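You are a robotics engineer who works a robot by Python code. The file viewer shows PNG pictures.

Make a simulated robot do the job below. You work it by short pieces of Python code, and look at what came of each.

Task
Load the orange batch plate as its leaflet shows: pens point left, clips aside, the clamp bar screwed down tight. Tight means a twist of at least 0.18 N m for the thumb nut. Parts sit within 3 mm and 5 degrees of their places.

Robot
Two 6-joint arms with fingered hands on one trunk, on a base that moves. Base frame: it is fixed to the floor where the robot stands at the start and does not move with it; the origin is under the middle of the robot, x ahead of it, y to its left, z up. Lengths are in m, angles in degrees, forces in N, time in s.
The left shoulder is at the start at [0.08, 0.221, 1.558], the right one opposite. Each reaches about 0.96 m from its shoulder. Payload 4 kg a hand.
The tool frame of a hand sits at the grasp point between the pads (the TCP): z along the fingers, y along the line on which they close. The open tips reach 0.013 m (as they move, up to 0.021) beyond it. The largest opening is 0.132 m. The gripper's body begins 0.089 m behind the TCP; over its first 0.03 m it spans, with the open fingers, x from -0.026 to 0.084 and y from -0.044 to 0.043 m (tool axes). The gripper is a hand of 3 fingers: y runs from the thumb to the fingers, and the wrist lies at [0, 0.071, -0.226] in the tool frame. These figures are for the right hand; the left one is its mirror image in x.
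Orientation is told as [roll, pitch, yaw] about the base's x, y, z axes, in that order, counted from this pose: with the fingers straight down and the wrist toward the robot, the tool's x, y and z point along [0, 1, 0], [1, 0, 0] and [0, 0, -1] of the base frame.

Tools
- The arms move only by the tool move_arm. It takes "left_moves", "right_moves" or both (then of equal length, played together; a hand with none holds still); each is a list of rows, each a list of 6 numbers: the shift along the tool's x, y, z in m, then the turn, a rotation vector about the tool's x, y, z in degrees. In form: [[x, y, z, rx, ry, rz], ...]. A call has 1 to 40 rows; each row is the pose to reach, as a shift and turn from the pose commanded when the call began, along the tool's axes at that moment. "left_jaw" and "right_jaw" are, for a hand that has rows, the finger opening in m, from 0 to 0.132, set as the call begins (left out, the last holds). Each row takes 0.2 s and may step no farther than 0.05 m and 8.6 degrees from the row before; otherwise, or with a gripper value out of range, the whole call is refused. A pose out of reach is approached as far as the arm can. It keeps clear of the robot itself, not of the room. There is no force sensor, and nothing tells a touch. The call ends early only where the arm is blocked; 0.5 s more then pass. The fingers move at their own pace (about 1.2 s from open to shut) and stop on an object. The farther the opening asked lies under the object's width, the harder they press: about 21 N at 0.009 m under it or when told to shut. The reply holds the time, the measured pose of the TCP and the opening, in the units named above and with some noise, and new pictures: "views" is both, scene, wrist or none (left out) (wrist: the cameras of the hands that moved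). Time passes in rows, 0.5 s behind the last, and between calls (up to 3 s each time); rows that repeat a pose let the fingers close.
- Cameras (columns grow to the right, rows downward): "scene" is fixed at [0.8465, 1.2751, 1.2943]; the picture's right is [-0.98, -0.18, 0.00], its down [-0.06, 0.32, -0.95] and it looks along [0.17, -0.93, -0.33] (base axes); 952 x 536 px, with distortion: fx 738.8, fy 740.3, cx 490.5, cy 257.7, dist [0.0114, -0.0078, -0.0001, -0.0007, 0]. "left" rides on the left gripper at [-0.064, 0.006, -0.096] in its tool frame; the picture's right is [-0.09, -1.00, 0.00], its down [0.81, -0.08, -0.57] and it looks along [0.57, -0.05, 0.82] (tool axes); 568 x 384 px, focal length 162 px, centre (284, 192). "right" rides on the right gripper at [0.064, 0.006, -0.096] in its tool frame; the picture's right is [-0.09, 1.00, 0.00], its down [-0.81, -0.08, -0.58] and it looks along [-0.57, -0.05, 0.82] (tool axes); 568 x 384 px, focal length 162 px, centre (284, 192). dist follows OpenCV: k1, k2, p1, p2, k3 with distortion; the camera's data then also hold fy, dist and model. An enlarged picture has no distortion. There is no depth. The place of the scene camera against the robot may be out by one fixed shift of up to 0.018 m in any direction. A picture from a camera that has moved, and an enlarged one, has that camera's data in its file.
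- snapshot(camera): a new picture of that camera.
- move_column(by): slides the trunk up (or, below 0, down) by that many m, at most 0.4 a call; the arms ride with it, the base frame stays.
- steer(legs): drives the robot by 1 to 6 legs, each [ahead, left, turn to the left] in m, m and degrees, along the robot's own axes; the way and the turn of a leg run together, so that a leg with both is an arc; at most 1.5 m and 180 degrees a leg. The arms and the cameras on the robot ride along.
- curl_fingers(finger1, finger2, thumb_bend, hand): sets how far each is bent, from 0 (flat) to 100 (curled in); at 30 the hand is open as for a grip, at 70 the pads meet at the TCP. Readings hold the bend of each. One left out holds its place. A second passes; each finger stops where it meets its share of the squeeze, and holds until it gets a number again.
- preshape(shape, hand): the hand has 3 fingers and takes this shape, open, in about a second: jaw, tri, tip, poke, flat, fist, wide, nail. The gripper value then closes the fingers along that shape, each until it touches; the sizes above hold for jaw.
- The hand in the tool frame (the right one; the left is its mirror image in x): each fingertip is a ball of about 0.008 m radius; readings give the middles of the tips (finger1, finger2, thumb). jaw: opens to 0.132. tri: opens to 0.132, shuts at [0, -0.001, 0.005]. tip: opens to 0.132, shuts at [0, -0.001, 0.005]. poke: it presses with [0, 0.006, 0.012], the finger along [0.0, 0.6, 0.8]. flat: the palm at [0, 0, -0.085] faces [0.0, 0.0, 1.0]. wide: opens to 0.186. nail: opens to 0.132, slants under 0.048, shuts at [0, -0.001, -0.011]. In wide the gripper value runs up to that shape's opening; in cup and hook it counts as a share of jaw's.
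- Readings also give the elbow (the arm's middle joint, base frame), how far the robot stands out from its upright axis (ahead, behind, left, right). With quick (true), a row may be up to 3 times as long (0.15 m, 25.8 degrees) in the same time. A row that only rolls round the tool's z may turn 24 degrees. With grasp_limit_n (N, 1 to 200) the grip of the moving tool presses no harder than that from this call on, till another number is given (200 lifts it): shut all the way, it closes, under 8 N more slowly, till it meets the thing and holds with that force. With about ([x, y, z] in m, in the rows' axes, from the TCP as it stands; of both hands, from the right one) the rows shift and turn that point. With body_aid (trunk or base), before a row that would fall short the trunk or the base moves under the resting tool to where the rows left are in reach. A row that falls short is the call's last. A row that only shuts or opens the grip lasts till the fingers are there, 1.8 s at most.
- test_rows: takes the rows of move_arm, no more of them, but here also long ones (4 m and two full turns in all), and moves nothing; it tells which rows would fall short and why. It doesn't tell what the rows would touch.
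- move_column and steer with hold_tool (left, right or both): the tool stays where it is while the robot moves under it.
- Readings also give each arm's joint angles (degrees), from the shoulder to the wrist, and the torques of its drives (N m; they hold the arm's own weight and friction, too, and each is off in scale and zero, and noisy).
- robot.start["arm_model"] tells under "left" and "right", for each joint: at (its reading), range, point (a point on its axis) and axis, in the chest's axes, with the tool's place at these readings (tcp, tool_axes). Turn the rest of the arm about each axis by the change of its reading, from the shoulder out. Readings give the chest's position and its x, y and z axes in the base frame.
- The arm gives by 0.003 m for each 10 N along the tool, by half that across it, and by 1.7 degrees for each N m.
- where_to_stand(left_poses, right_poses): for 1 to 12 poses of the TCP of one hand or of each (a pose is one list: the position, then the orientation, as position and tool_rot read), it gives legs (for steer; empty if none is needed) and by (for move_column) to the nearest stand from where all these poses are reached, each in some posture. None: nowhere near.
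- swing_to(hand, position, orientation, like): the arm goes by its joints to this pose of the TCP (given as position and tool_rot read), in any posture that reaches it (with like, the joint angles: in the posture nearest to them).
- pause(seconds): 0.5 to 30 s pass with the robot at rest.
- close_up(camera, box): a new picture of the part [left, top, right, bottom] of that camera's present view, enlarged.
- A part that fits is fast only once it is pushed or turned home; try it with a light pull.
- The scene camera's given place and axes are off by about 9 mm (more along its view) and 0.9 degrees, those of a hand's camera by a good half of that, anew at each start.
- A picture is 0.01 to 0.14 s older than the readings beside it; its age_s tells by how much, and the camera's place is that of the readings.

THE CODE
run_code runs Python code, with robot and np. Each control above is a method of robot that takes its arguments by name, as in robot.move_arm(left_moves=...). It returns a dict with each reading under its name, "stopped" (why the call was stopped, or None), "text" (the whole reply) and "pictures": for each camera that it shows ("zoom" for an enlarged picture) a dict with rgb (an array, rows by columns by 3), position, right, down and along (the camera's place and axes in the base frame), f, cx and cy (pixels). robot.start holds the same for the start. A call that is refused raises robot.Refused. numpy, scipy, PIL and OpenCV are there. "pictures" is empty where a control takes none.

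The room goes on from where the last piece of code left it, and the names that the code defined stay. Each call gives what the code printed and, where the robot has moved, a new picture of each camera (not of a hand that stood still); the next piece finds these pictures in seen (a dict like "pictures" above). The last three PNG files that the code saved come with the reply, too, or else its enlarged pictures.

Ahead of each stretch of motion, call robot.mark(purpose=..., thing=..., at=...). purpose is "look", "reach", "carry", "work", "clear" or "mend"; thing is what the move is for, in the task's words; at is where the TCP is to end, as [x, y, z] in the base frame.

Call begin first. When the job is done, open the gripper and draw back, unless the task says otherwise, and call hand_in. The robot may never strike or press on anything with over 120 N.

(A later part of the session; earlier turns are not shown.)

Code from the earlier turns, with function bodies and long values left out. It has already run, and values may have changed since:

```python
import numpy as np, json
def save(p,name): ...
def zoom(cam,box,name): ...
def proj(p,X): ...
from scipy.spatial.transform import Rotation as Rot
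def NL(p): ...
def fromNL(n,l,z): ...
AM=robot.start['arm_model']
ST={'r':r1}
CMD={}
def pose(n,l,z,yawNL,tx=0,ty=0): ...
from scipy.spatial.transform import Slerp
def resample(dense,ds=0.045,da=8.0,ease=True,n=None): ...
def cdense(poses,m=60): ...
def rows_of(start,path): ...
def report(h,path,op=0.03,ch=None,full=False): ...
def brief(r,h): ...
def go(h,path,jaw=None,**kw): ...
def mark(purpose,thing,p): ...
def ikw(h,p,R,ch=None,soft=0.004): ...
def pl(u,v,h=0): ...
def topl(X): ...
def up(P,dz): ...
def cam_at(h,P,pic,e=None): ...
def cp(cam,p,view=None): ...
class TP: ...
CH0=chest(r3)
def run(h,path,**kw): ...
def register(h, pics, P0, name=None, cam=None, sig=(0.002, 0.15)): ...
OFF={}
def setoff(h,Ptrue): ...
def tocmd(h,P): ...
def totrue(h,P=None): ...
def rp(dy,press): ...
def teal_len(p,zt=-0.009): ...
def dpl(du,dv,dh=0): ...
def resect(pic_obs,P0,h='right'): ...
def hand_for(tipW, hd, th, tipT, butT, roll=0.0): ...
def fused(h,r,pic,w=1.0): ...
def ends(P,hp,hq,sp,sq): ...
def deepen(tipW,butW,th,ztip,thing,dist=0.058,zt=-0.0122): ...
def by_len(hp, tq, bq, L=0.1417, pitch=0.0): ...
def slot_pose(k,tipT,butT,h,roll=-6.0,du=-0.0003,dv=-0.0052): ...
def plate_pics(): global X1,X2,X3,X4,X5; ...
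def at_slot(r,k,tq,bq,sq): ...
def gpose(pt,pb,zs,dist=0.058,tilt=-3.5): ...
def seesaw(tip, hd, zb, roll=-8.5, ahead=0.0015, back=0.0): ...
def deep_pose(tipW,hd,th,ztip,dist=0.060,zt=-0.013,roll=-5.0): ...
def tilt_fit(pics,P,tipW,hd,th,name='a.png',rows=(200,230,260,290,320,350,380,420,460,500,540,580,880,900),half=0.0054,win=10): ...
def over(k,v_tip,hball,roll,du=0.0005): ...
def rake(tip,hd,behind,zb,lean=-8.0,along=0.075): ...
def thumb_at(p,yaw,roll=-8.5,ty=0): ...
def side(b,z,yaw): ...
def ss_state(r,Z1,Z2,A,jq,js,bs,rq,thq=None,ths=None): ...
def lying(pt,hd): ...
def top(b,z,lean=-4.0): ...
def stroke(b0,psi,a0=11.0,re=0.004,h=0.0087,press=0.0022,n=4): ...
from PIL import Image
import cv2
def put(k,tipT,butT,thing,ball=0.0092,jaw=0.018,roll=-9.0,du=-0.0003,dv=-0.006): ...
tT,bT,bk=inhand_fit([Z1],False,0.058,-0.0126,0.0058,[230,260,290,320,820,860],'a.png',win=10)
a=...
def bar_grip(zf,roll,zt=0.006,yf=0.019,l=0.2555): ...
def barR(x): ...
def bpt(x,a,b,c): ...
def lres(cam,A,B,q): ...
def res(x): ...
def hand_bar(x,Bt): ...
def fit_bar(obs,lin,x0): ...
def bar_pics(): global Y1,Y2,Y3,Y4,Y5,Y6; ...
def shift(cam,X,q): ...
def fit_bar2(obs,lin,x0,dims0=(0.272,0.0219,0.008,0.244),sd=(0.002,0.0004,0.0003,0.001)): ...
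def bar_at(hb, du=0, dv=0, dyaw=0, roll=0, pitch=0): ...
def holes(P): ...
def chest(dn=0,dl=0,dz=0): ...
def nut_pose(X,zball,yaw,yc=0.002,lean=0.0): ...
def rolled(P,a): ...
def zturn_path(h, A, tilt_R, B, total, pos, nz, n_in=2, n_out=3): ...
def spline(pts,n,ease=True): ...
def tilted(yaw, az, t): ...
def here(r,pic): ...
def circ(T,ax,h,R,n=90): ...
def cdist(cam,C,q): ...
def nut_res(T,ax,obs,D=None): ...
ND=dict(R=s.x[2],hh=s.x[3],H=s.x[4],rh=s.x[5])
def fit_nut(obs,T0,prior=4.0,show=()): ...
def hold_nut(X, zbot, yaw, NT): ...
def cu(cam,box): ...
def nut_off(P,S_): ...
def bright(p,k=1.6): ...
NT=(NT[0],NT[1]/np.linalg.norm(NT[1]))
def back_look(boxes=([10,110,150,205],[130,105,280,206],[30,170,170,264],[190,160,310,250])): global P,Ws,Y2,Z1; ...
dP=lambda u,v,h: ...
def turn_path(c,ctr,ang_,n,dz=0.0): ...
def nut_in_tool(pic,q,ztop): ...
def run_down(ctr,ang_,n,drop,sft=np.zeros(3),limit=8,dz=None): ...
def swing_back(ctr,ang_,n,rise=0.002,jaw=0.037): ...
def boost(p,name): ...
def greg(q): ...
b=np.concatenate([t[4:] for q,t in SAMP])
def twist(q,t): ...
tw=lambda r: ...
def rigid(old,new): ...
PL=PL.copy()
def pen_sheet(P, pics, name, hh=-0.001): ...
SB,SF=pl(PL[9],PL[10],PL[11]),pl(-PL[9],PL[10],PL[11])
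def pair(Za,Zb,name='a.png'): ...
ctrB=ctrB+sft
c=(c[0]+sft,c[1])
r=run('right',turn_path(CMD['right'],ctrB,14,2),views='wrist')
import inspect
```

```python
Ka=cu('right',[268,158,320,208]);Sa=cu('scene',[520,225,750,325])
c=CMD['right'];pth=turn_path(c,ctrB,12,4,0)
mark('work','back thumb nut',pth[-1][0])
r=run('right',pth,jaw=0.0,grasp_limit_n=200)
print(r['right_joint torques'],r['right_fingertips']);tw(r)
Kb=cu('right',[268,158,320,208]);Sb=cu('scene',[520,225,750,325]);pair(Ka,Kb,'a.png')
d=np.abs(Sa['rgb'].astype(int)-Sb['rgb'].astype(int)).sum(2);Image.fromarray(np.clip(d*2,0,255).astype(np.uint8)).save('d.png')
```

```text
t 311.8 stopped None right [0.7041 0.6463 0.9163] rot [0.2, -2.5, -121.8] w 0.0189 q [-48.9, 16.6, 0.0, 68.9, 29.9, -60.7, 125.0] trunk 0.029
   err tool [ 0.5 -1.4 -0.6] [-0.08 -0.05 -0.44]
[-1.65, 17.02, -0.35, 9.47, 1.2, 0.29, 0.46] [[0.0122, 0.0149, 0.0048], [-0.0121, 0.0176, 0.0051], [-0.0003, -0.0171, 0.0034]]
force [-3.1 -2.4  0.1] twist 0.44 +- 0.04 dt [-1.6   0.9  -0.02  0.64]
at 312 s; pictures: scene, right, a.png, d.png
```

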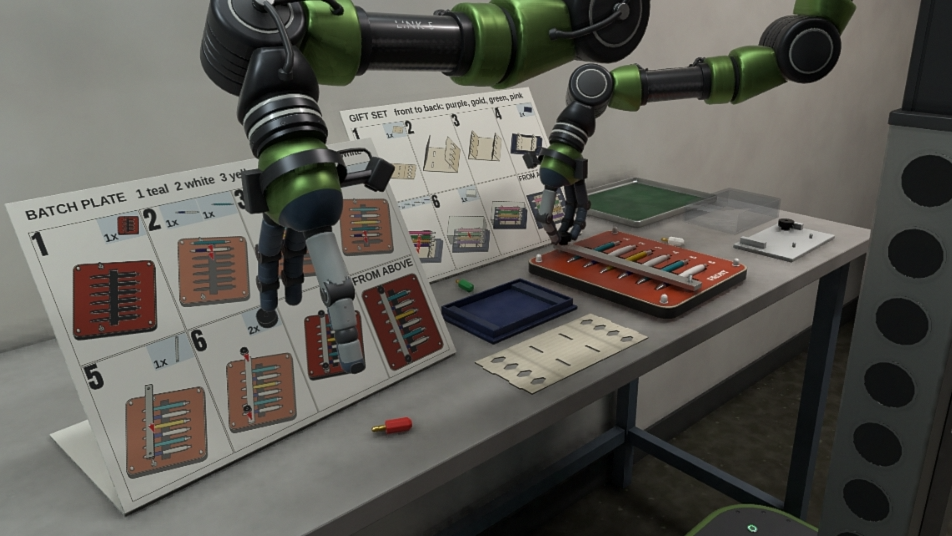

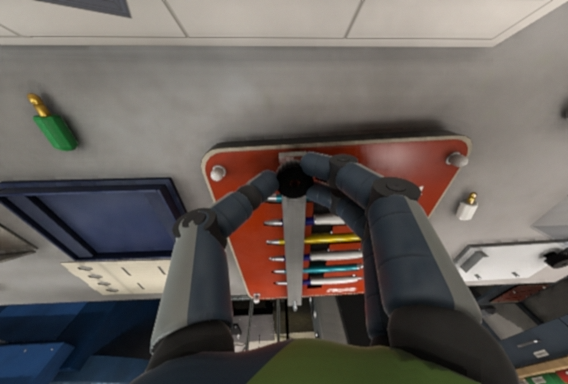

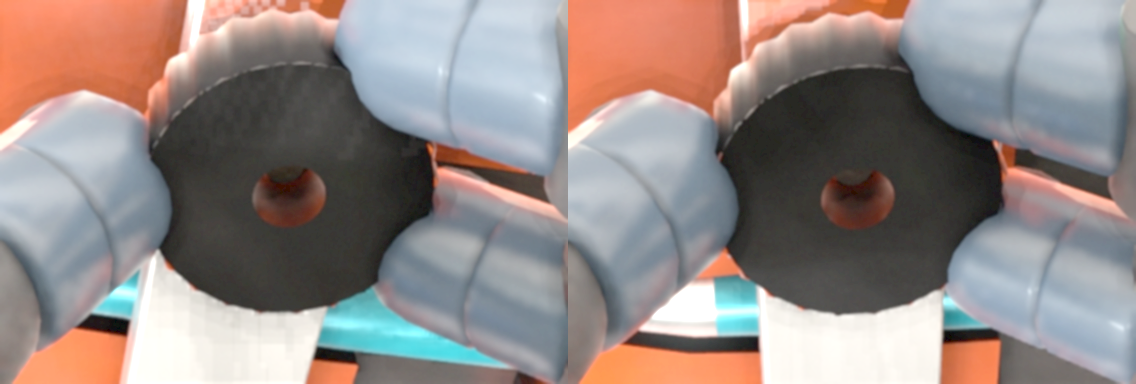

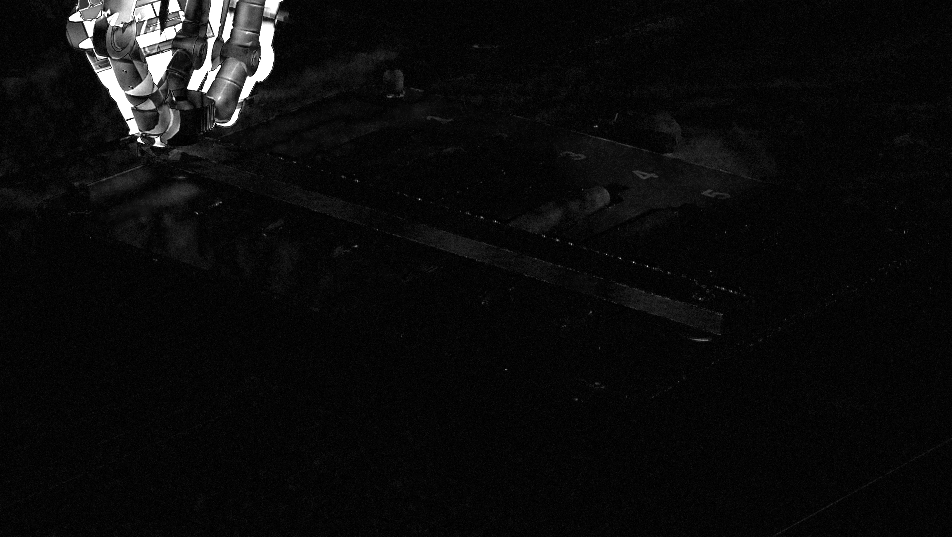

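```python
Ws=[cu('right',b) for b in ([190,130,330,225],[330,125,480,226],[215,215,345,310],[300,215,440,310])]
P=register('right',[bright(w) for w in Ws],here(r,Ws[0]));print(NL(P[0]),NL(P[0]-CMD['right'][0]))
T1=zoom('right',[250,210,345,274],'a.png');T2=zoom('right',[250,240,345,304],'b.png')
pen_sheet(P,Ws+[T1,T2],'c.png')
```

```text
register: n 262 inl 208 med 0.16 d mm [0.33 1.01 2.75] deg [-0.19 -0.61  0.42]
[0.7034 0.6477 0.9176] [-0.0003  0.0029  0.0019]
at 312 s; pictures: a.png, b.png, c.png
```

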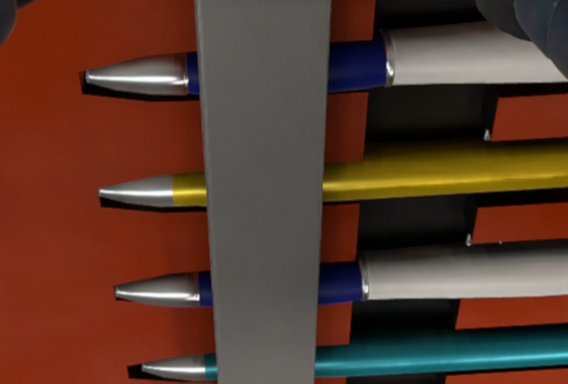

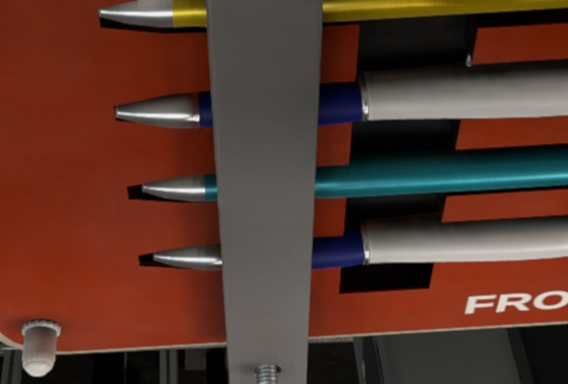

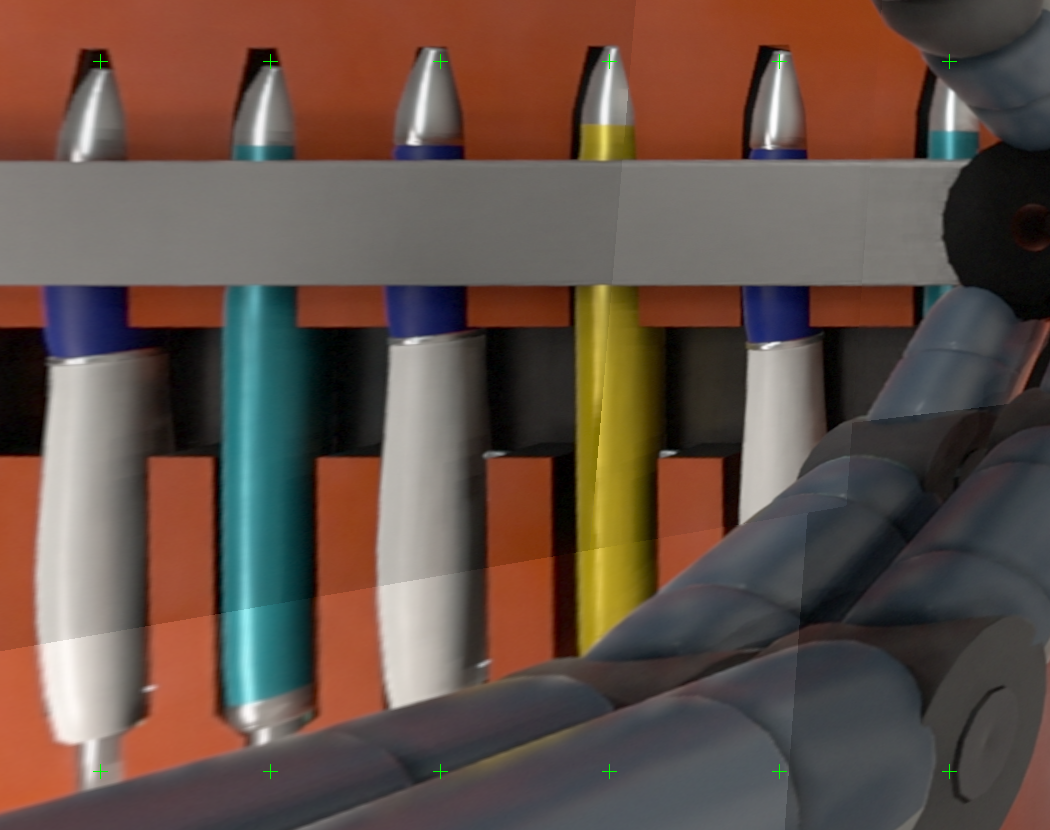

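```python
print(CH0, r['chest position'])
N2=fromNL(0.519,0.213,0.8865)
for dn in (-0.12,-0.16,-0.2,-0.22,-0.24):
  for dz in (0,):
    ch=chest(dn,0,dz);o=[]
    for lean in (-2.5,-4.5):
        ms=[]
        for y in range(-180,181,10):
            p,R=nut_pose(SF,0.915,y,lean=lean);q=ikw('right',p,R,ch)
            ms.append((y,None if q is None else q))
        bad=[y for y,q in ms if q is None];j6=min(q[5] for y,q in ms if q is not None);j4=min(q[3] for y,q in ms if q is not None)
        o.append((lean,bad,round(j6),round(j4)))
    ql=ikw('left',*CMD['left'],ch)
    qn=ikw('right',*nut_pose(N2,0.8816,-45,lean=-4),ch)
    print(dn,dz,o,'left',None if ql is None else ql.round(0),'nut',None if qn is None else qn.round(0))
print(AM['right']['range'])
```

```text
(array([0.5165, 0.168 , 1.5574]), array([[ 0.8022,  0.597 ,  0.003 ],
       [-0.597 ,  0.8022, -0.0002],
       [-0.0025, -0.0017,  1.    ]])) [0.516, 0.1728, 1.5575]
-0.12 0 [(-2.5, [], -120, 60), (-4.5, [], -119, 63)] left [ 69.  46.   0.  41. -39. -96. -77.] nut [   9.  -13.    0.   98.   22. -114.   39.]
-0.16 0 [(-2.5, [], -118, 55), (-4.5, [], -118, 58)] left [ 66.  52.   0.  29. -38. -94. -71.] nut [   8.   -7.    0.   92.   23. -114.   41.]
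-0.2 0 [(-2.5, [], -115, 47), (-4.5, [], -115, 51)] left None nut [   7.   -1.    0.   86.   23. -113.   42.]
-0.22 0 [(-2.5, [], -113, 42), (-4.5, [], -113, 46)] left None nut [   7.    2.    0.   82.   23. -113.   42.]
-0.24 0 [(-2.5, [], -110, 35), (-4.5, [], -111, 40)] left None nut [   6.    5.    0.   79.   23. -112.   42.]
[[-107.0, 107.0], [-66.0, 124.0], [0.0, 0.0], [2.0, 147.0], [-164.0, 164.0], [-115.0, 115.0], [-172.0, 172.0]]
at 312 s; pictures: none, as the robot has not moved
```

```python
S=cp('scene',robot.snapshot(camera='scene')['pictures']['scene']);im=S['rgb'].copy()
pL,RL=CMD['left']
for dn,col in ((0,(255,0,0)),(-0.23,(0,255,0))):
    for t in ([0,0.08,0.01],[0,-0.08,0.01],[0.02,0.08,-0.04],[-0.02,-0.08,-0.04],[0.03,0.05,-0.1],[-0.08,-0.04,-0.1],[-0.08,0.04,-0.1],[0,0.07,-0.226]):
        q=proj(S,pL+RL@np.array(t)+fromNL(dn,0,0));cv2.circle(im,(int(q[0]),int(q[1])),5,col,-1)
Image.fromarray(im).save('a.png')
save(robot.snapshot(camera='left')['pictures']['left'],'b.png')
zoom('right',[150,260,420,384],'c.png');print(robot.start['text'][:1500])
```

```text
time_s: 0.0
left_position: [0.644, 0.2248, 0.985]
left_tool_rot: [0.1, 0.1, 0.0]
left_grip_width: 0.1321
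left_shape: jaw
left_bend: [30.0, 30.0, 30.0]
left_fingertips: [[-0.0119, 0.0736, 0.0058], [0.0131, 0.0741, 0.0052], [-0.0001, -0.075, 0.0038]]
left_joint angles: [0.4, 51.0, 0.0, 21.6, -0.3, -112.5, -0.5]
left_joint torques: [0.0, 21.09, -0.81, 8.91, -0.05, -0.5, -0.15]
left_elbow: [0.3963, 0.2235, 1.352]
right_position: [0.4263, -0.6461, 0.9418]
right_tool_rot: [0.1, 0.1, 0.0]
right_grip_width: 0.1319
right_shape: jaw
right_bend: [30.0, 30.0, 30.0]
right_fingertips: [[0.0112, 0.0743, 0.0049], [-0.0118, 0.0744, 0.0049], [0.0, -0.075, 0.0038]]
right_joint angles: [45.7, 40.9, 0.0, 33.0, -28.0, -102.6, -44.8]
right_joint torques: [0.15, 20.85, -0.3, 6.19, -0.37, -0.36, -0.16]
right_elbow: [0.2724, -0.4175, 1.3012]
trunk travel left (down, up): [-0.811, 0.029]
robot x, y, heading: [-0.0005, 0.0034, 0.1]
stands out: [0.769, 0.29, 0.291, 0.701]
chest position: [0.005, -0.0015, 1.5576]
chest axes: [[1.0, 0.0, -0.0033], [0.0, 1.0, 0.0012], [0.0033, -0.0012, 1.0]]
at 312 s; pictures: a.png, b.png, c.png
```

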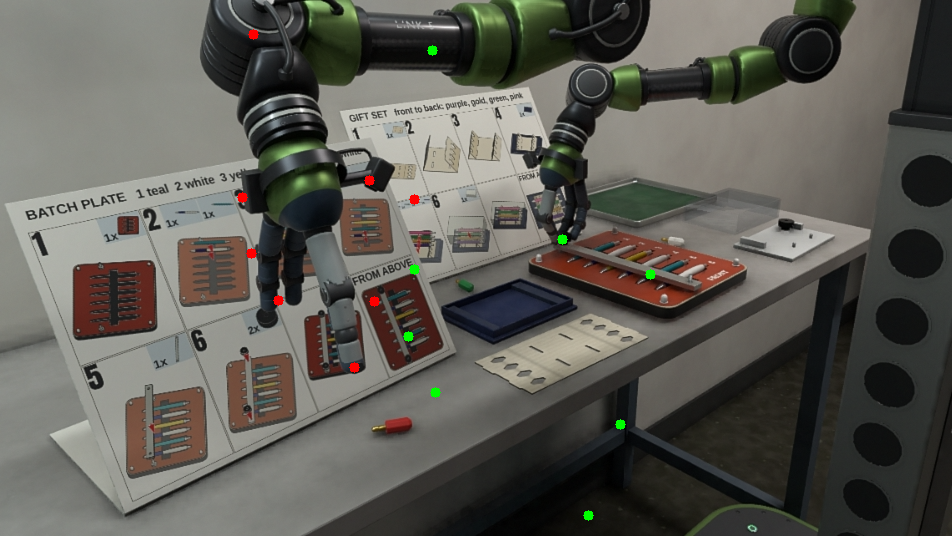

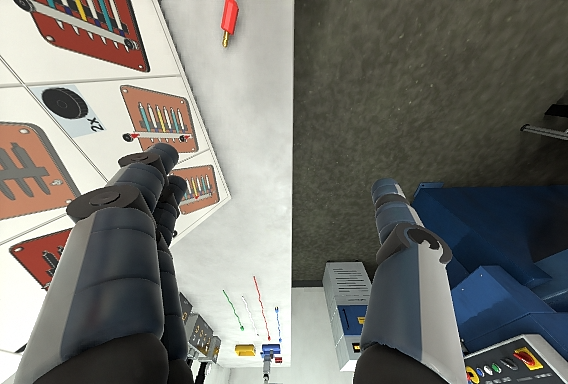

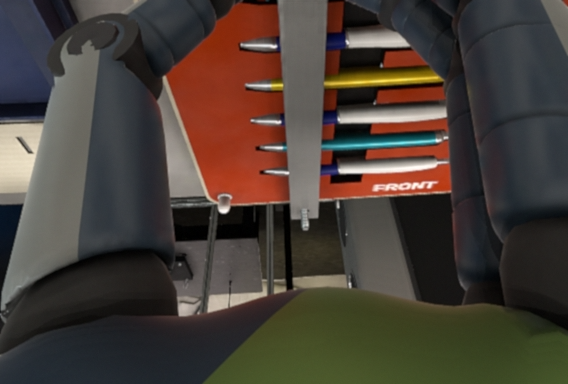

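```python
p0=robot.start['pictures']['left'];im=(255*(p0['rgb']/255.)**0.6).astype(np.uint8).copy()
for cx,cy,col in ((0.5127,0.1673,(255,0,0)),(0.344,0.292,(0,255,0))):
    for a in np.radians(np.arange(0,360,6)):
        for rad in (0.29,0.41):
            q=proj(p0,[cx+rad*np.cos(a),cy+rad*np.sin(a),0]);cv2.circle(im,(int(q[0]),int(q[1])),1,col,-1)
Image.fromarray(im).resize((1136,768)).save('a.png')
def chest2(dn,dl,turn):
    b=np.array([0.5127,0.1673,0]);Rz_=Rot.from_rotvec([0,0,turn],degrees=True).as_matrix()
    return b+Rz_@(np.array(CH0[0])-b)+fromNL(dn,dl,0),Rz_@CH0[1]
for dn,dl,tn in ((-0.2,0.01,-6),(-0.205,0.013,-7),(-0.21,0.015,-8),(-0.21,0.02,-10)):
    ch=chest2(dn,dl,tn);o=[]
    for lean in (-2.5,-4.5):
        ms=[ikw('right',*nut_pose(SF,0.915,y,lean=lean),ch) for y in range(-180,181,10)]
        o.append((round(min(q[5] for q in ms if q is not None)),round(min(q[3] for q in ms if q is not None)),sum(q is None for q in ms)))
    ql=ikw('left',*CMD['left'],ch)
    print(dn,dl,tn,o,'left',None if ql is None else ql.round(0))
    for y in (-45,-20,0,20,45,70,90): print('    ',y,ikw('right',*nut_pose(N2,0.8816,y,lean=-4),ch).round(0))
zoom('scene',[735,195,845,265],'b.png')
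```

```text
-0.2 0.01 -6 [(-113, 42, 0), (-113, 46, 0)] left [ 70.  57.   0.  20. -38. -91. -68.]
     -45 [   1.    3.    0.   82.   23. -113.   41.]
     -20 [  -2.    4.    0.   80.   11. -119.   18.]
     0 [  -4.    5.    0.   80.   -1. -120.   -2.]
     20 [  -7.    4.    0.   80.  -13. -118.  -22.]
     45 [ -10.    2.    0.   82.  -25. -111.  -45.]
     70 [ -12.   -1.    0.   86.  -32. -101.  -66.]
     90 [-13.  -3.   0.  88. -36. -90. -82.]
-0.205 0.013 -7 [(-112, 40, 0), (-113, 45, 0)] left [ 71.  56.   0.  21. -38. -92. -68.]
     -45 [   0.    4.    0.   80.   23. -113.   41.]
     -20 [  -3.    6.    0.   78.   10. -119.   17.]
     0 [  -5.    6.    0.   78.   -1. -120.   -2.]
     20 [  -8.    6.    0.   78.  -13. -118.  -22.]
     45 [ -10.    4.    0.   81.  -25. -111.  -45.]
     70 [ -12.    1.    0.   84.  -33. -100.  -66.]
     90 [-13.  -2.   0.  87. -36. -90. -82.]
-0.21 0.015 -8 [(-111, 38, 0), (-112, 43, 0)] left [ 72.  57.   0.  20. -38. -92. -68.]
     -45 [  -1.    6.    0.   78.   23. -112.   41.]
     -20 [  -3.    7.    0.   76.   10. -118.   17.]
     0 [  -6.    8.    0.   76.   -1. -120.   -3.]
     20 [  -8.    7.    0.   77.  -13. -117.  -22.]
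     45 [ -11.    5.    0.   79.  -25. -111.  -45.]
     70 [ -13.    2.    0.   82.  -33. -100.  -67.]
     90 [-14.  -1.   0.  86. -36. -89. -83.]
-0.21 0.02 -10 [(-111, 37, 0), (-111, 42, 0)] left [ 75.  54.   0.  26. -38. -94. -70.]
     -45 [  -2.    7.    0.   77.   23. -112.   40.]
     -20 [  -5.    9.    0.   75.   10. -118.   17.]
     0 [  -7.    9.    0.   74.   -2. -119.   -3.]
     20 [ -10.    8.    0.   75.  -13. -117.  -23.]
     45 [ -12.    6.    0.   77.  -25. -110.  -46.]
     70 [-14.   3.   0.  81. -33. -99. -67.]
     90 [-15.   1.   0.  84. -36. -89. -83.]
at 312 s; pictures: a.png, b.png
```

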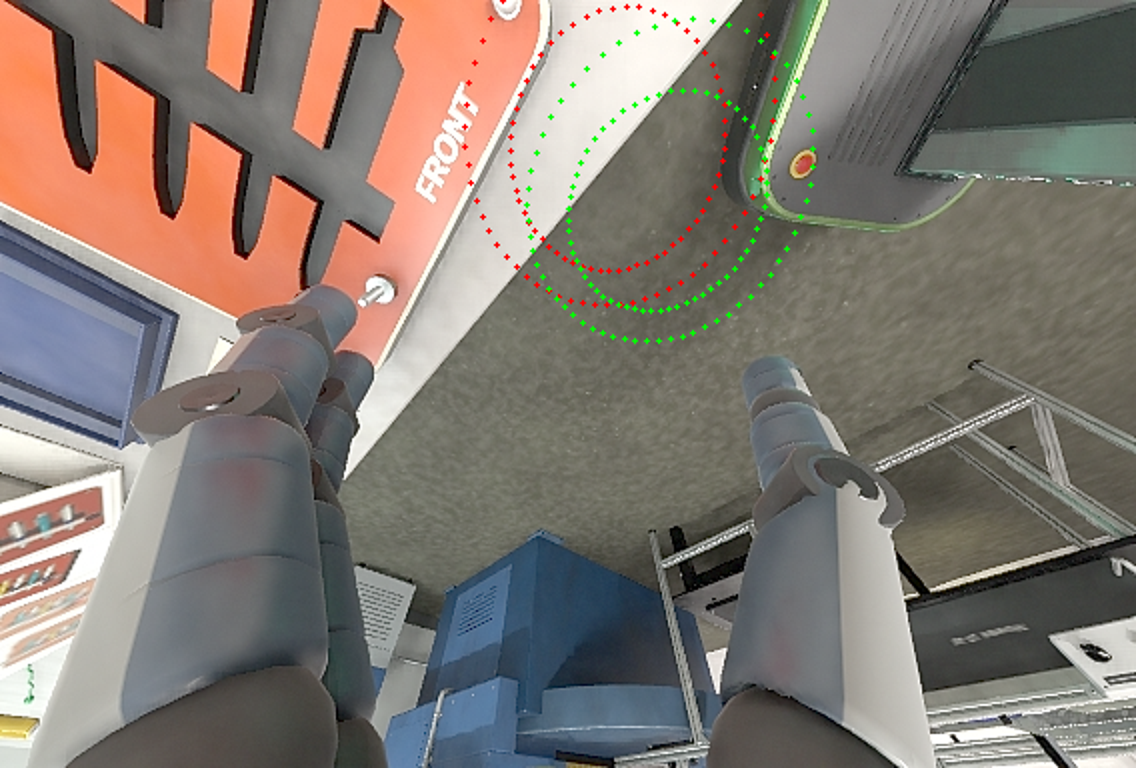

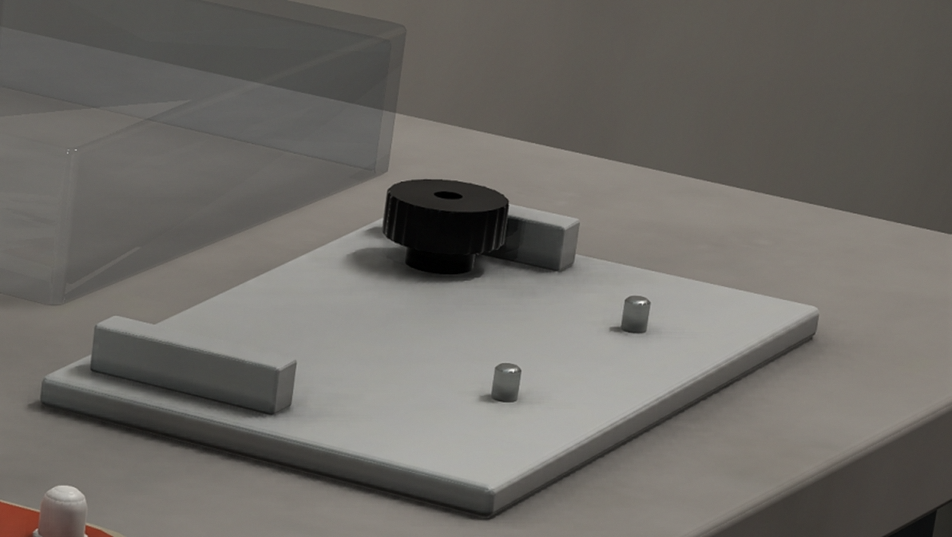

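```python
c=CMD['right'];pth=[up(c,0.0005),up(c,0.003),up(c,0.015),up(c,0.032),up(c,0.040)]
mark('clear','back thumb nut',pth[-1][0])
r=run('right',pth,jaw=0.040)
print(r['right_joint torques'])
Sc=zoom('scene',[520,200,750,330],'z.png')
```

```text
t 314.2 stopped None right [0.7005 0.6455 0.9579] rot [0.2, -2.4, -122.3] w 0.041 q [-49.0, 15.4, 0.0, 77.6, 28.0, -66.9, 129.5] trunk 0.029
   err tool [-3.2 -0.8 -2.2] [ 0.02 -0.07  0.06]
[0.32, 15.39, -0.3, 7.93, 0.24, 0.23, -0.13]
at 314 s; pictures: scene, right, z.png
```

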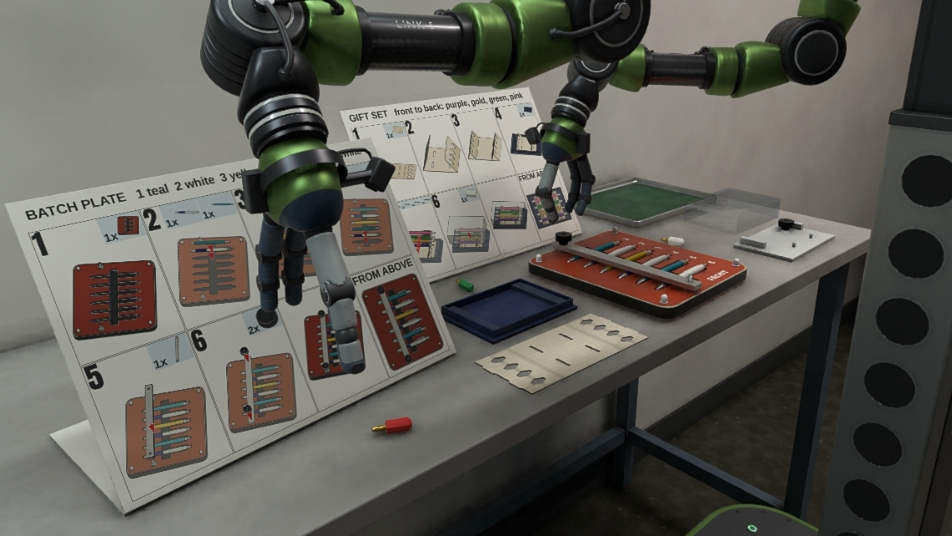

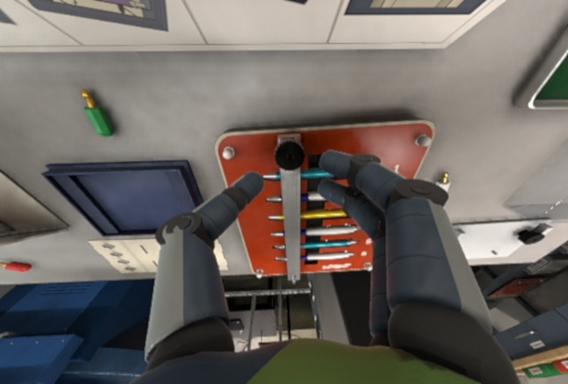

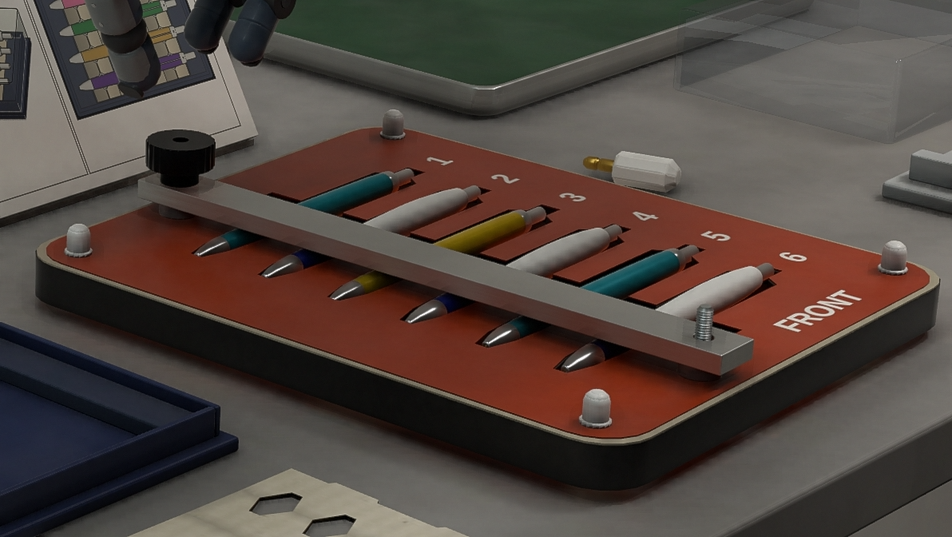

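```python
rb=r;print(rb['robot x, y, heading'],rb['chest position'],rb['chest axes'])
mark('reach','second thumb nut',fromNL(0.52,0.61,0.956))
r=robot.steer(legs=[[-0.205,0.006,-7]],hold_tool='left');ST['r']=r
print(r['text'])
```

```text
[0.5127, 0.1674, -36.5] [0.5145, 0.1733, 1.5576] [[0.8023, -0.5969, -0.0014], [0.5969, 0.8023, -0.0025], [0.0026, 0.0012, 1.0]]
time_s: 318.9
left_position: [1.1004, 0.7644, 1.0446]
left_tool_rot: [-0.1, 0.3, -44.6]
left_grip_width: 0.1321
left_shape: jaw
left_bend: [30.0, 30.0, 30.0]
left_fingertips: [[-0.0119, 0.0736, 0.0058], [0.0131, 0.0741, 0.0052], [-0.0001, -0.075, 0.0038]]
left_joint angles: [70.9, 52.8, 0.0, 28.5, -38.0, -94.7, -70.3]
left_joint torques: [-0.01, 22.28, -0.41, 9.43, -0.4, -0.02, -0.18]
left_elbow: [0.8508, 0.5584, 1.3601]
right_position: [0.7817, 0.1868, 0.9563]
right_tool_rot: [0.2, -2.4, -129.4]
right_grip_width: 0.041
right_shape: jaw
right_bend: [58.0, 58.0, 57.0]
right_fingertips: [[0.0122, 0.0282, 0.005], [-0.012, 0.0276, 0.0053], [0.0002, -0.0294, 0.004]]
right_joint angles: [-49.0, 15.4, 0.0, 77.6, 28.0, -66.9, 129.5]
right_joint torques: [-0.68, 15.54, -0.42, 7.55, 0.25, 0.36, -0.13]
right_elbow: [0.398, 0.1065, 1.2053]
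trunk travel left (down, up): [-0.811, 0.029]
robot x, y, heading: [0.3579, 0.3117, -43.8]
stands out: [0.482, 0.29, 0.892, 0.318]
chest position: [0.3605, 0.3106, 1.5571]
chest axes: [[0.7228, -0.6911, -0.0016], [0.6911, 0.7228, -0.0023], [0.0028, 0.0005, 1.0]]
at 319 s; pictures: scene, right
```

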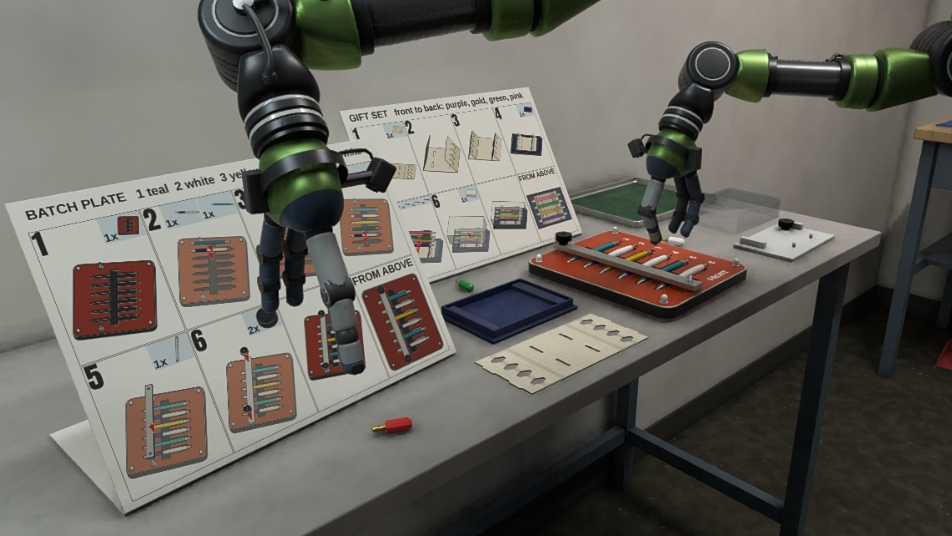

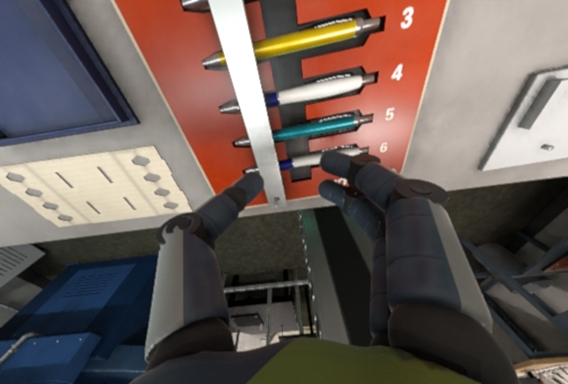

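```python
b0=np.array([0.5127,0.1674,0]);b1=np.array([0.3579,0.3117,0]);Rb=Rot.from_rotvec([0,0,-43.75+36.6],degrees=True).as_matrix()
CMD['right']=(b1+Rb@(CMD['right'][0]-b0),Rb@CMD['right'][1]);CH0=(b1+Rb@(np.array(CH0[0])-b0),Rb@CH0[1]);print(CH0)
brief(r,'right')
Ws=[cu('right',b) for b in ([105,0,255,101],[330,0,480,101],[160,100,310,201],[320,95,470,196],[230,0,380,101])]
P=register('right',[bright(w,1.2) for w in Ws],here(r,Ws[0]),name='e.png');print(NL(P[0]),NL(P[0]-CMD['right'][0]),Rot.from_matrix(P[1]@CMD['right'][1].T).as_rotvec(degrees=True))
Tp=[cu('right',b) for b in ([170,0,265,64],[180,45,275,109],[195,95,290,159],[325,0,420,64],[320,55,415,119],[315,105,410,169])]
pen_sheet(P,Ws+Tp,'c.png',hh=0.0)
Image.fromarray(np.vstack([np.hstack([Tp[1]['rgb'],Tp[3]['rgb']]),np.hstack([Tp[2]['rgb'],Tp[4]['rgb']])])).save('d.png')
```

```text
(array([0.3617, 0.3118, 1.5574]), array([[ 0.7217,  0.6922,  0.003 ],
       [-0.6922,  0.7217, -0.0005],
       [-0.0025, -0.0017,  1.    ]]))
t 318.9 stopped None right [0.5173 0.6151 0.9563] rot [0.2, -2.4, -129.4] w 0.041 q [-49.0, 15.4, 0.0, 77.6, 28.0, -66.9, 129.5] trunk 0.029
   err tool [ 1.5  3.2 -0.4] [ 0.02 -0.07  0.01]
register: n 267 inl 257 med 0.122 d mm [-2.18  1.03  0.9 ] deg [ 0.4  -0.39  0.05]
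Traceback (most recent call last):
  File "code306", line 5, in <module>
    P=register('right',[bright(w,1.2) for w in Ws],here(r,Ws[0]),name='e.png');print(NL(P[0]),NL(P[0]-CMD['right'][0]),Rot.from_matrix(P[1]@CMD['right'][1].T).as_rotvec(degrees=True))
  File "code60", line 56, in register
    Image.fromarray(im).save(name)
    ~~~~~~~~~~~~~~~^^^^
TypeError: Cannot handle this data type: (1, 1, 3), <f4
at 319 s; pictures: 1059_zoom.png, 1060_zoom.png, 1061_zoom.png
```

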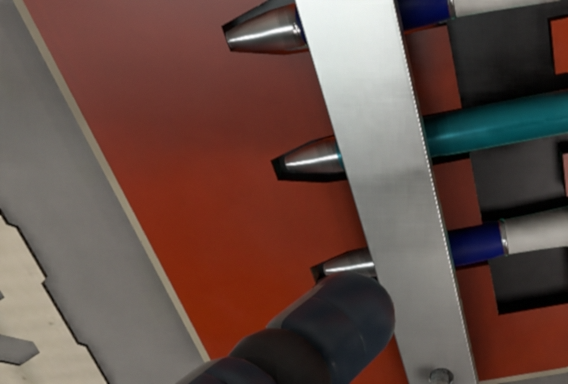

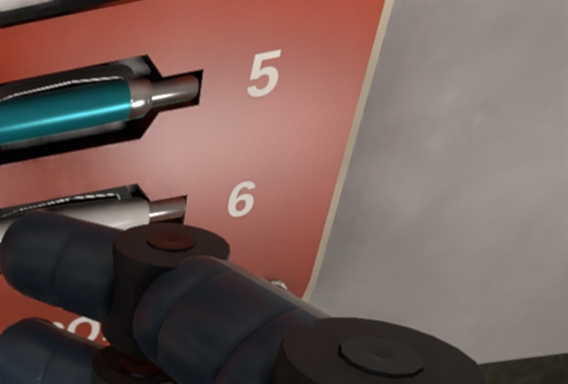

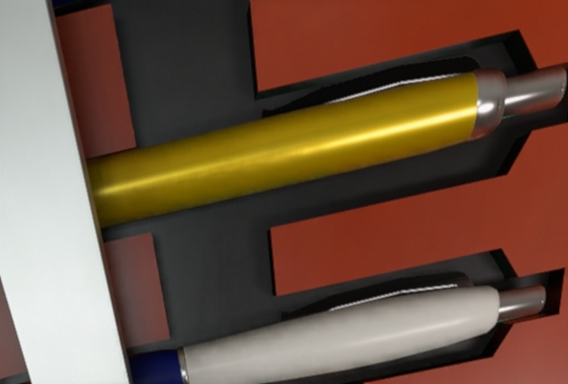

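```python
P=register('right',[bright(w,1.2) for w in Ws],here(r,Ws[0]));print(NL(P[0]),NL(P[0]-CMD['right'][0]),Rot.from_matrix(P[1]@CMD['right'][1].T).as_rotvec(degrees=True))
Tp=[cu('right',b) for b in ([170,0,265,64],[180,45,275,109],[195,95,290,159],[325,0,420,64],[320,55,415,119],[315,105,410,169])]
pen_sheet(P,Ws+Tp,'c.png',hh=0.0)
Image.fromarray(np.vstack([np.hstack([Tp[1]['rgb'],Tp[3]['rgb']]),np.hstack([Tp[2]['rgb'],Tp[4]['rgb']])])).save('d.png')
print(topl(cam_at('right',P,Ws[0])['position']))
```

```text
register: n 267 inl 257 med 0.122 d mm [-2.18  1.03  0.9 ] deg [ 0.4  -0.39  0.05]
[0.5148 0.6156 0.957 ] [-0.0011 -0.0029  0.0012] [ 0.3716 -0.3565 -0.1133]
[-0.0032  0.0084  0.1733]
at 319 s; pictures: c.png, d.png
```

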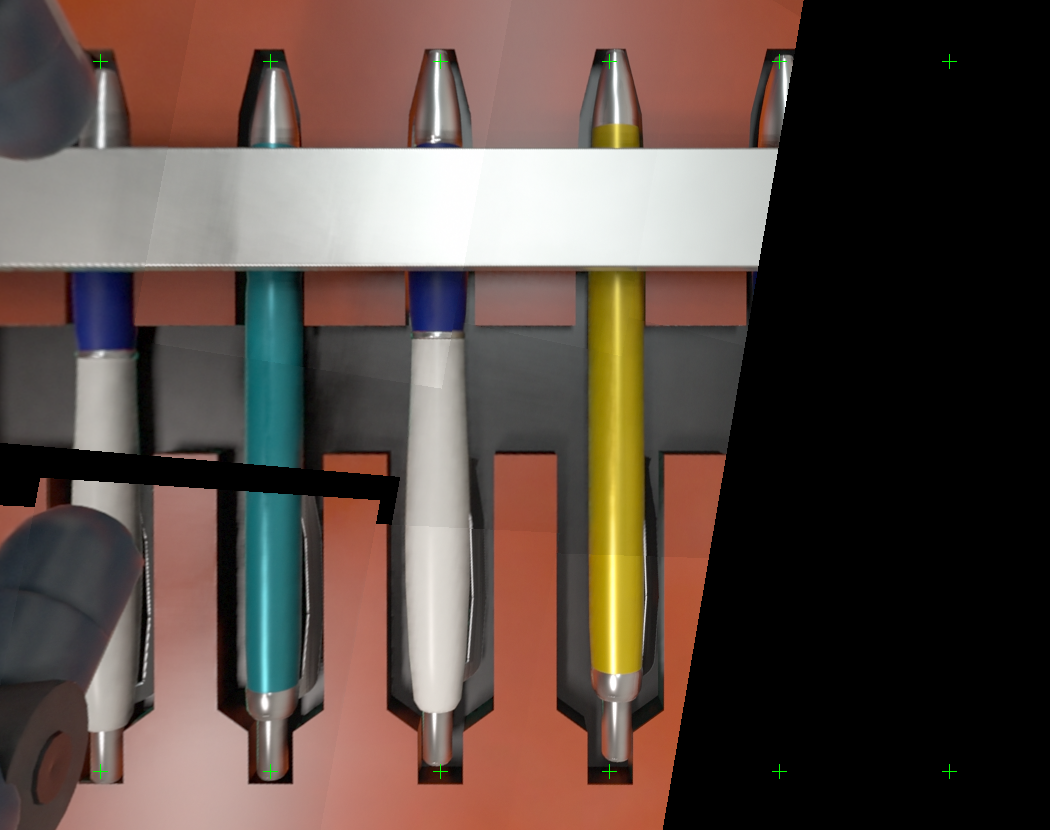

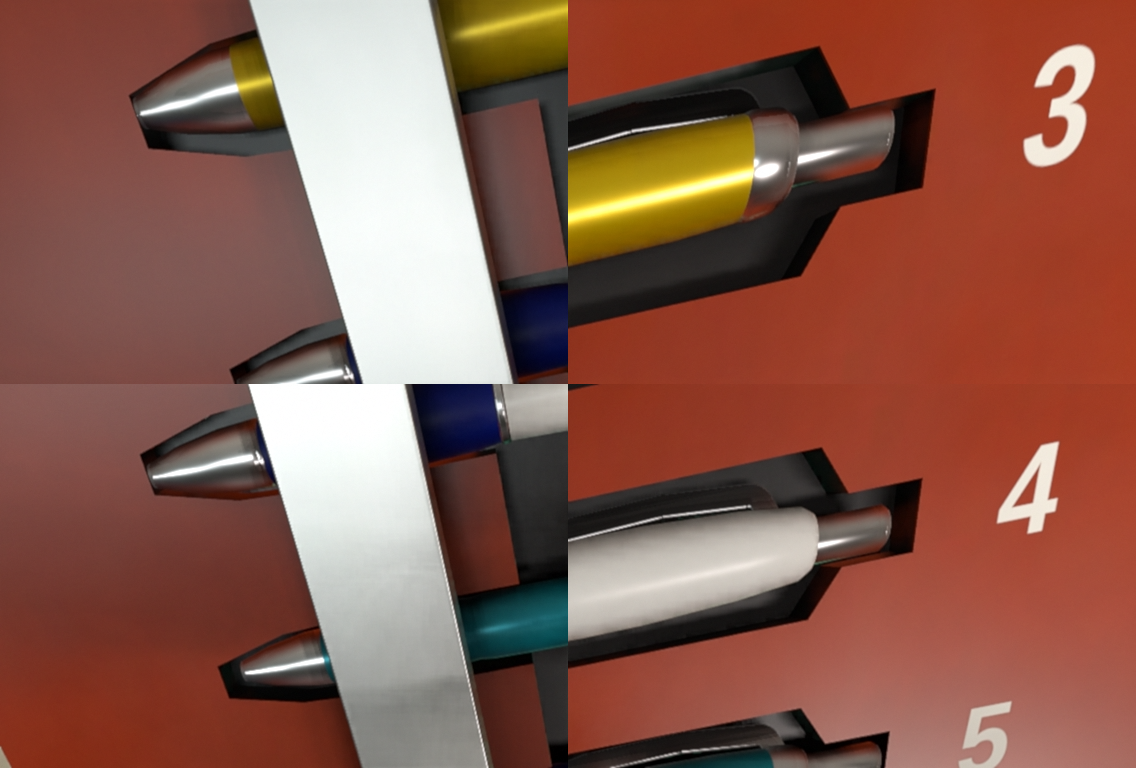

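```python
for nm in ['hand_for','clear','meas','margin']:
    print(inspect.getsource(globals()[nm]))
print(tT,bT)
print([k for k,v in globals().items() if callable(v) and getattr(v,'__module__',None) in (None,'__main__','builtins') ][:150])
zoom('scene',[625,195,715,255],'a.png');zoom('right',[215,155,290,215],'b.png')
```

```text
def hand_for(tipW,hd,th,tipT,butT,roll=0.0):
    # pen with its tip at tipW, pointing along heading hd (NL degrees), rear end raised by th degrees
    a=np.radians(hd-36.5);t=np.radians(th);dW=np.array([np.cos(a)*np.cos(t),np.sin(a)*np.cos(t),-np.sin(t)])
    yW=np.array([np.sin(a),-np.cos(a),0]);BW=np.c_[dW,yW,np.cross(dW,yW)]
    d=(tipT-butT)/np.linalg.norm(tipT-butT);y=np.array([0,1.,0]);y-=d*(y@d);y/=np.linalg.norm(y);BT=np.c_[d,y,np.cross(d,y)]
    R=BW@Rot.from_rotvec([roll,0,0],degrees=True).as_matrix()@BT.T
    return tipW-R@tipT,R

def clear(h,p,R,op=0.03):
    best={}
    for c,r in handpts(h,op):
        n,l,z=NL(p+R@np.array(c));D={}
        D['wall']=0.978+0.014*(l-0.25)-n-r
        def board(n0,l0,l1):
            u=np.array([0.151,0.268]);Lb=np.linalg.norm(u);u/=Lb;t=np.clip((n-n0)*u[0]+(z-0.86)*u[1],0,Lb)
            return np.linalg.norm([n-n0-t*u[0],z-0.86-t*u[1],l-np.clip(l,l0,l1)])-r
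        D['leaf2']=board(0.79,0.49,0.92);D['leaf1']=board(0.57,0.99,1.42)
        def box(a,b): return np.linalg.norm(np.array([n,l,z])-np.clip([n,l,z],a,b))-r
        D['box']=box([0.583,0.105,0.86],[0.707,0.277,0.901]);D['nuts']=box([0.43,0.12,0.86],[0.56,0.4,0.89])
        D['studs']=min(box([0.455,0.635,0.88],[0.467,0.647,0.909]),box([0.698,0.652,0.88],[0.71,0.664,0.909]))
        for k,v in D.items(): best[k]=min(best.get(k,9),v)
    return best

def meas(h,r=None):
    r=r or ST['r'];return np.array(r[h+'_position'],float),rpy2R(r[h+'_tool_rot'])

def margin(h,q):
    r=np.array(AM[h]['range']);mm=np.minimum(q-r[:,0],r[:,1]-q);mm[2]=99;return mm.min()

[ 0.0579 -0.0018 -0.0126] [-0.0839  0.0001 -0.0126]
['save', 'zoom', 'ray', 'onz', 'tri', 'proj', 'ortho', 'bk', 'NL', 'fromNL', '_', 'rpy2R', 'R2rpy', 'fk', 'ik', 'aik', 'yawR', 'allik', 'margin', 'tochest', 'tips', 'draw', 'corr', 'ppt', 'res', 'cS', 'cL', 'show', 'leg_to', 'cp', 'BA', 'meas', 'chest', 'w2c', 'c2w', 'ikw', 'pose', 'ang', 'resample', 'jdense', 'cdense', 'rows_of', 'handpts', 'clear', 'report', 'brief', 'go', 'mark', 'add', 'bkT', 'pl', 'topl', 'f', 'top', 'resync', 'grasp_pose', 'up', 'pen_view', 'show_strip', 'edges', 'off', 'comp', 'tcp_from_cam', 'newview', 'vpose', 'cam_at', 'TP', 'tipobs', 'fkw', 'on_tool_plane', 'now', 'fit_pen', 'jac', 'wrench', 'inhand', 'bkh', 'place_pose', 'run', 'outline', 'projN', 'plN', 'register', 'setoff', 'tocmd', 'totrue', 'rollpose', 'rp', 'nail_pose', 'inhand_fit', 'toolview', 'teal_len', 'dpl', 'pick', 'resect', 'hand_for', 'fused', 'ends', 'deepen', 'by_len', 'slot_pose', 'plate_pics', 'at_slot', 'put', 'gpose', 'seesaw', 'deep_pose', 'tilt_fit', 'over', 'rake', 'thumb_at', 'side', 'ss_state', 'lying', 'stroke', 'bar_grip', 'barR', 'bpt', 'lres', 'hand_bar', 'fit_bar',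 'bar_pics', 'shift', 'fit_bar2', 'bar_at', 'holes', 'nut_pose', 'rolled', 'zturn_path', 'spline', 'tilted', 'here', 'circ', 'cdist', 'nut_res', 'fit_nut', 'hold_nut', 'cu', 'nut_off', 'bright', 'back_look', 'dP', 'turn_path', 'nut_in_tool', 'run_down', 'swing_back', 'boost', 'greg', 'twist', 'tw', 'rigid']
at 319 s; pictures: a.png, b.png
```

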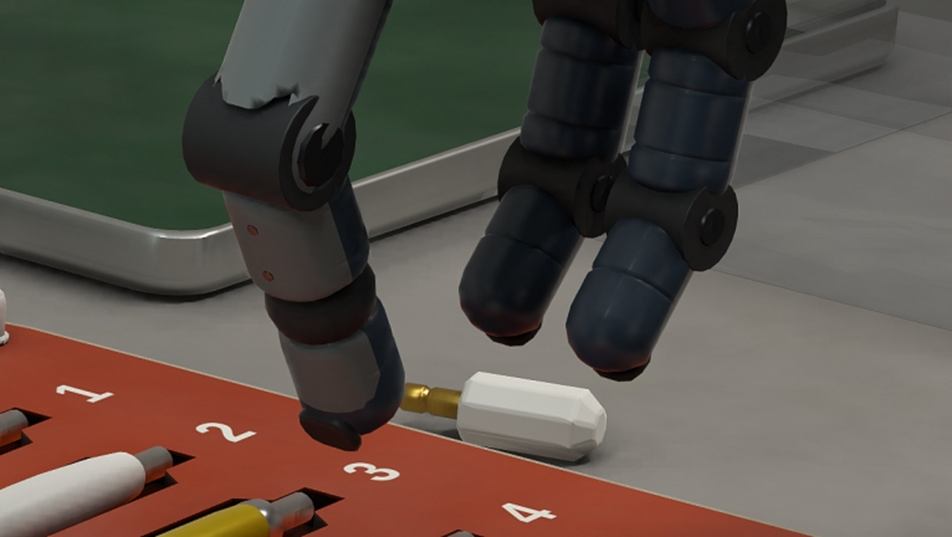

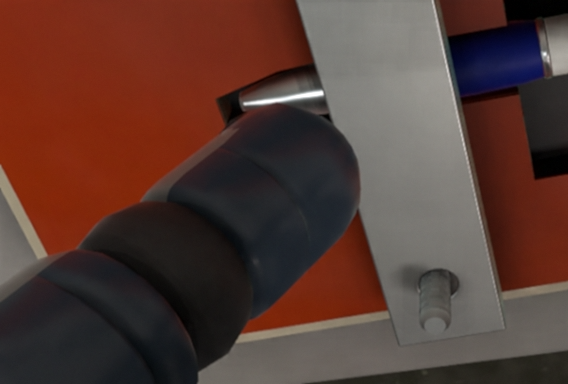

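```python
setoff('right',P)
def pin(u,v,h,lean=-3.5):
    R=pose(0,0,0,PL[3]+36.5,lean)[1];return pl(u,v,h)-R@np.array([0,-0.0008,-0.012]),R
Hv=tocmd('right',pin(0.0178,-0.006,0.026));c=CMD['right']
pth=resample(cdense([c,(Hv[0]+[0,0,0.022]+dP(-0.012,0.004,0),Slerp([0,1],Rot.from_matrix([c[1],Hv[1]]))(0.8).as_matrix()),Hv]))
report('right',pth,full=True)
print(robot.test_rows(right_moves=rows_of(c,pth))['text'])
```

```text
[0.521 0.618 0.955] [  0.  -2. -89.] [-48.  17.   0.  75.  30. -69. 124.]
[0.53  0.617 0.954] [  0.  -3. -81.] [-47.  19.   0.  72.  33. -72. 115.]
[0.539 0.616 0.952] [  0.  -3. -73.] [-46.  22.   0.  68.  36. -76. 107.]
[0.547 0.615 0.949] [  0.  -3. -65.] [-45.  24.   0.  63.  37. -80.  98.]
[0.555 0.614 0.945] [  0.  -3. -57.] [-44.  27.   0.  58.  37. -83.  90.]
[0.563 0.613 0.94 ] [  0.  -3. -50.] [-43.  30.   0.  52.  37. -86.  82.]
[0.57  0.612 0.935] [  0.  -3. -42.] [-43.  34.   0.  45.  36. -88.  73.]
[0.576 0.61  0.93 ] [ -0.  -3. -34.] [-43.  38.   0.  36.  34. -89.  64.]
[0.583 0.609 0.924] [ -0.  -3. -26.] [-43.  45.   0.  22.  32. -87.  54.]
[0.588 0.608 0.918] [ -0.  -3. -18.] None
[0.594 0.606 0.911] [ -0.  -3. -10.] None
[0.599 0.605 0.901] [-0. -3. -2.] None
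[0.601 0.604 0.896] [-1. -3.  2.] None
right 13 rows, joint margin -99.0 {'wall': 0.265, 'leaf2': 0.153, 'leaf1': 0.299, 'box': 0.297, 'nuts': 0.189, 'studs': 0.058}
right hand would fall short: row 10, 11, 12, 13 (row 10: the arm is stretched; short by 0.006 m and 5.0 degrees; the last pose is in reach with the trunk moved by -0.1 m; with body_aid the robot looks for a place from which the rows are in reach)
right fingertips at the last pose, as now bent (base frame): [[0.871, 0.119, 0.893], [0.858, 0.099, 0.893], [0.818, 0.141, 0.891]]
at 319 s; pictures: scene
```

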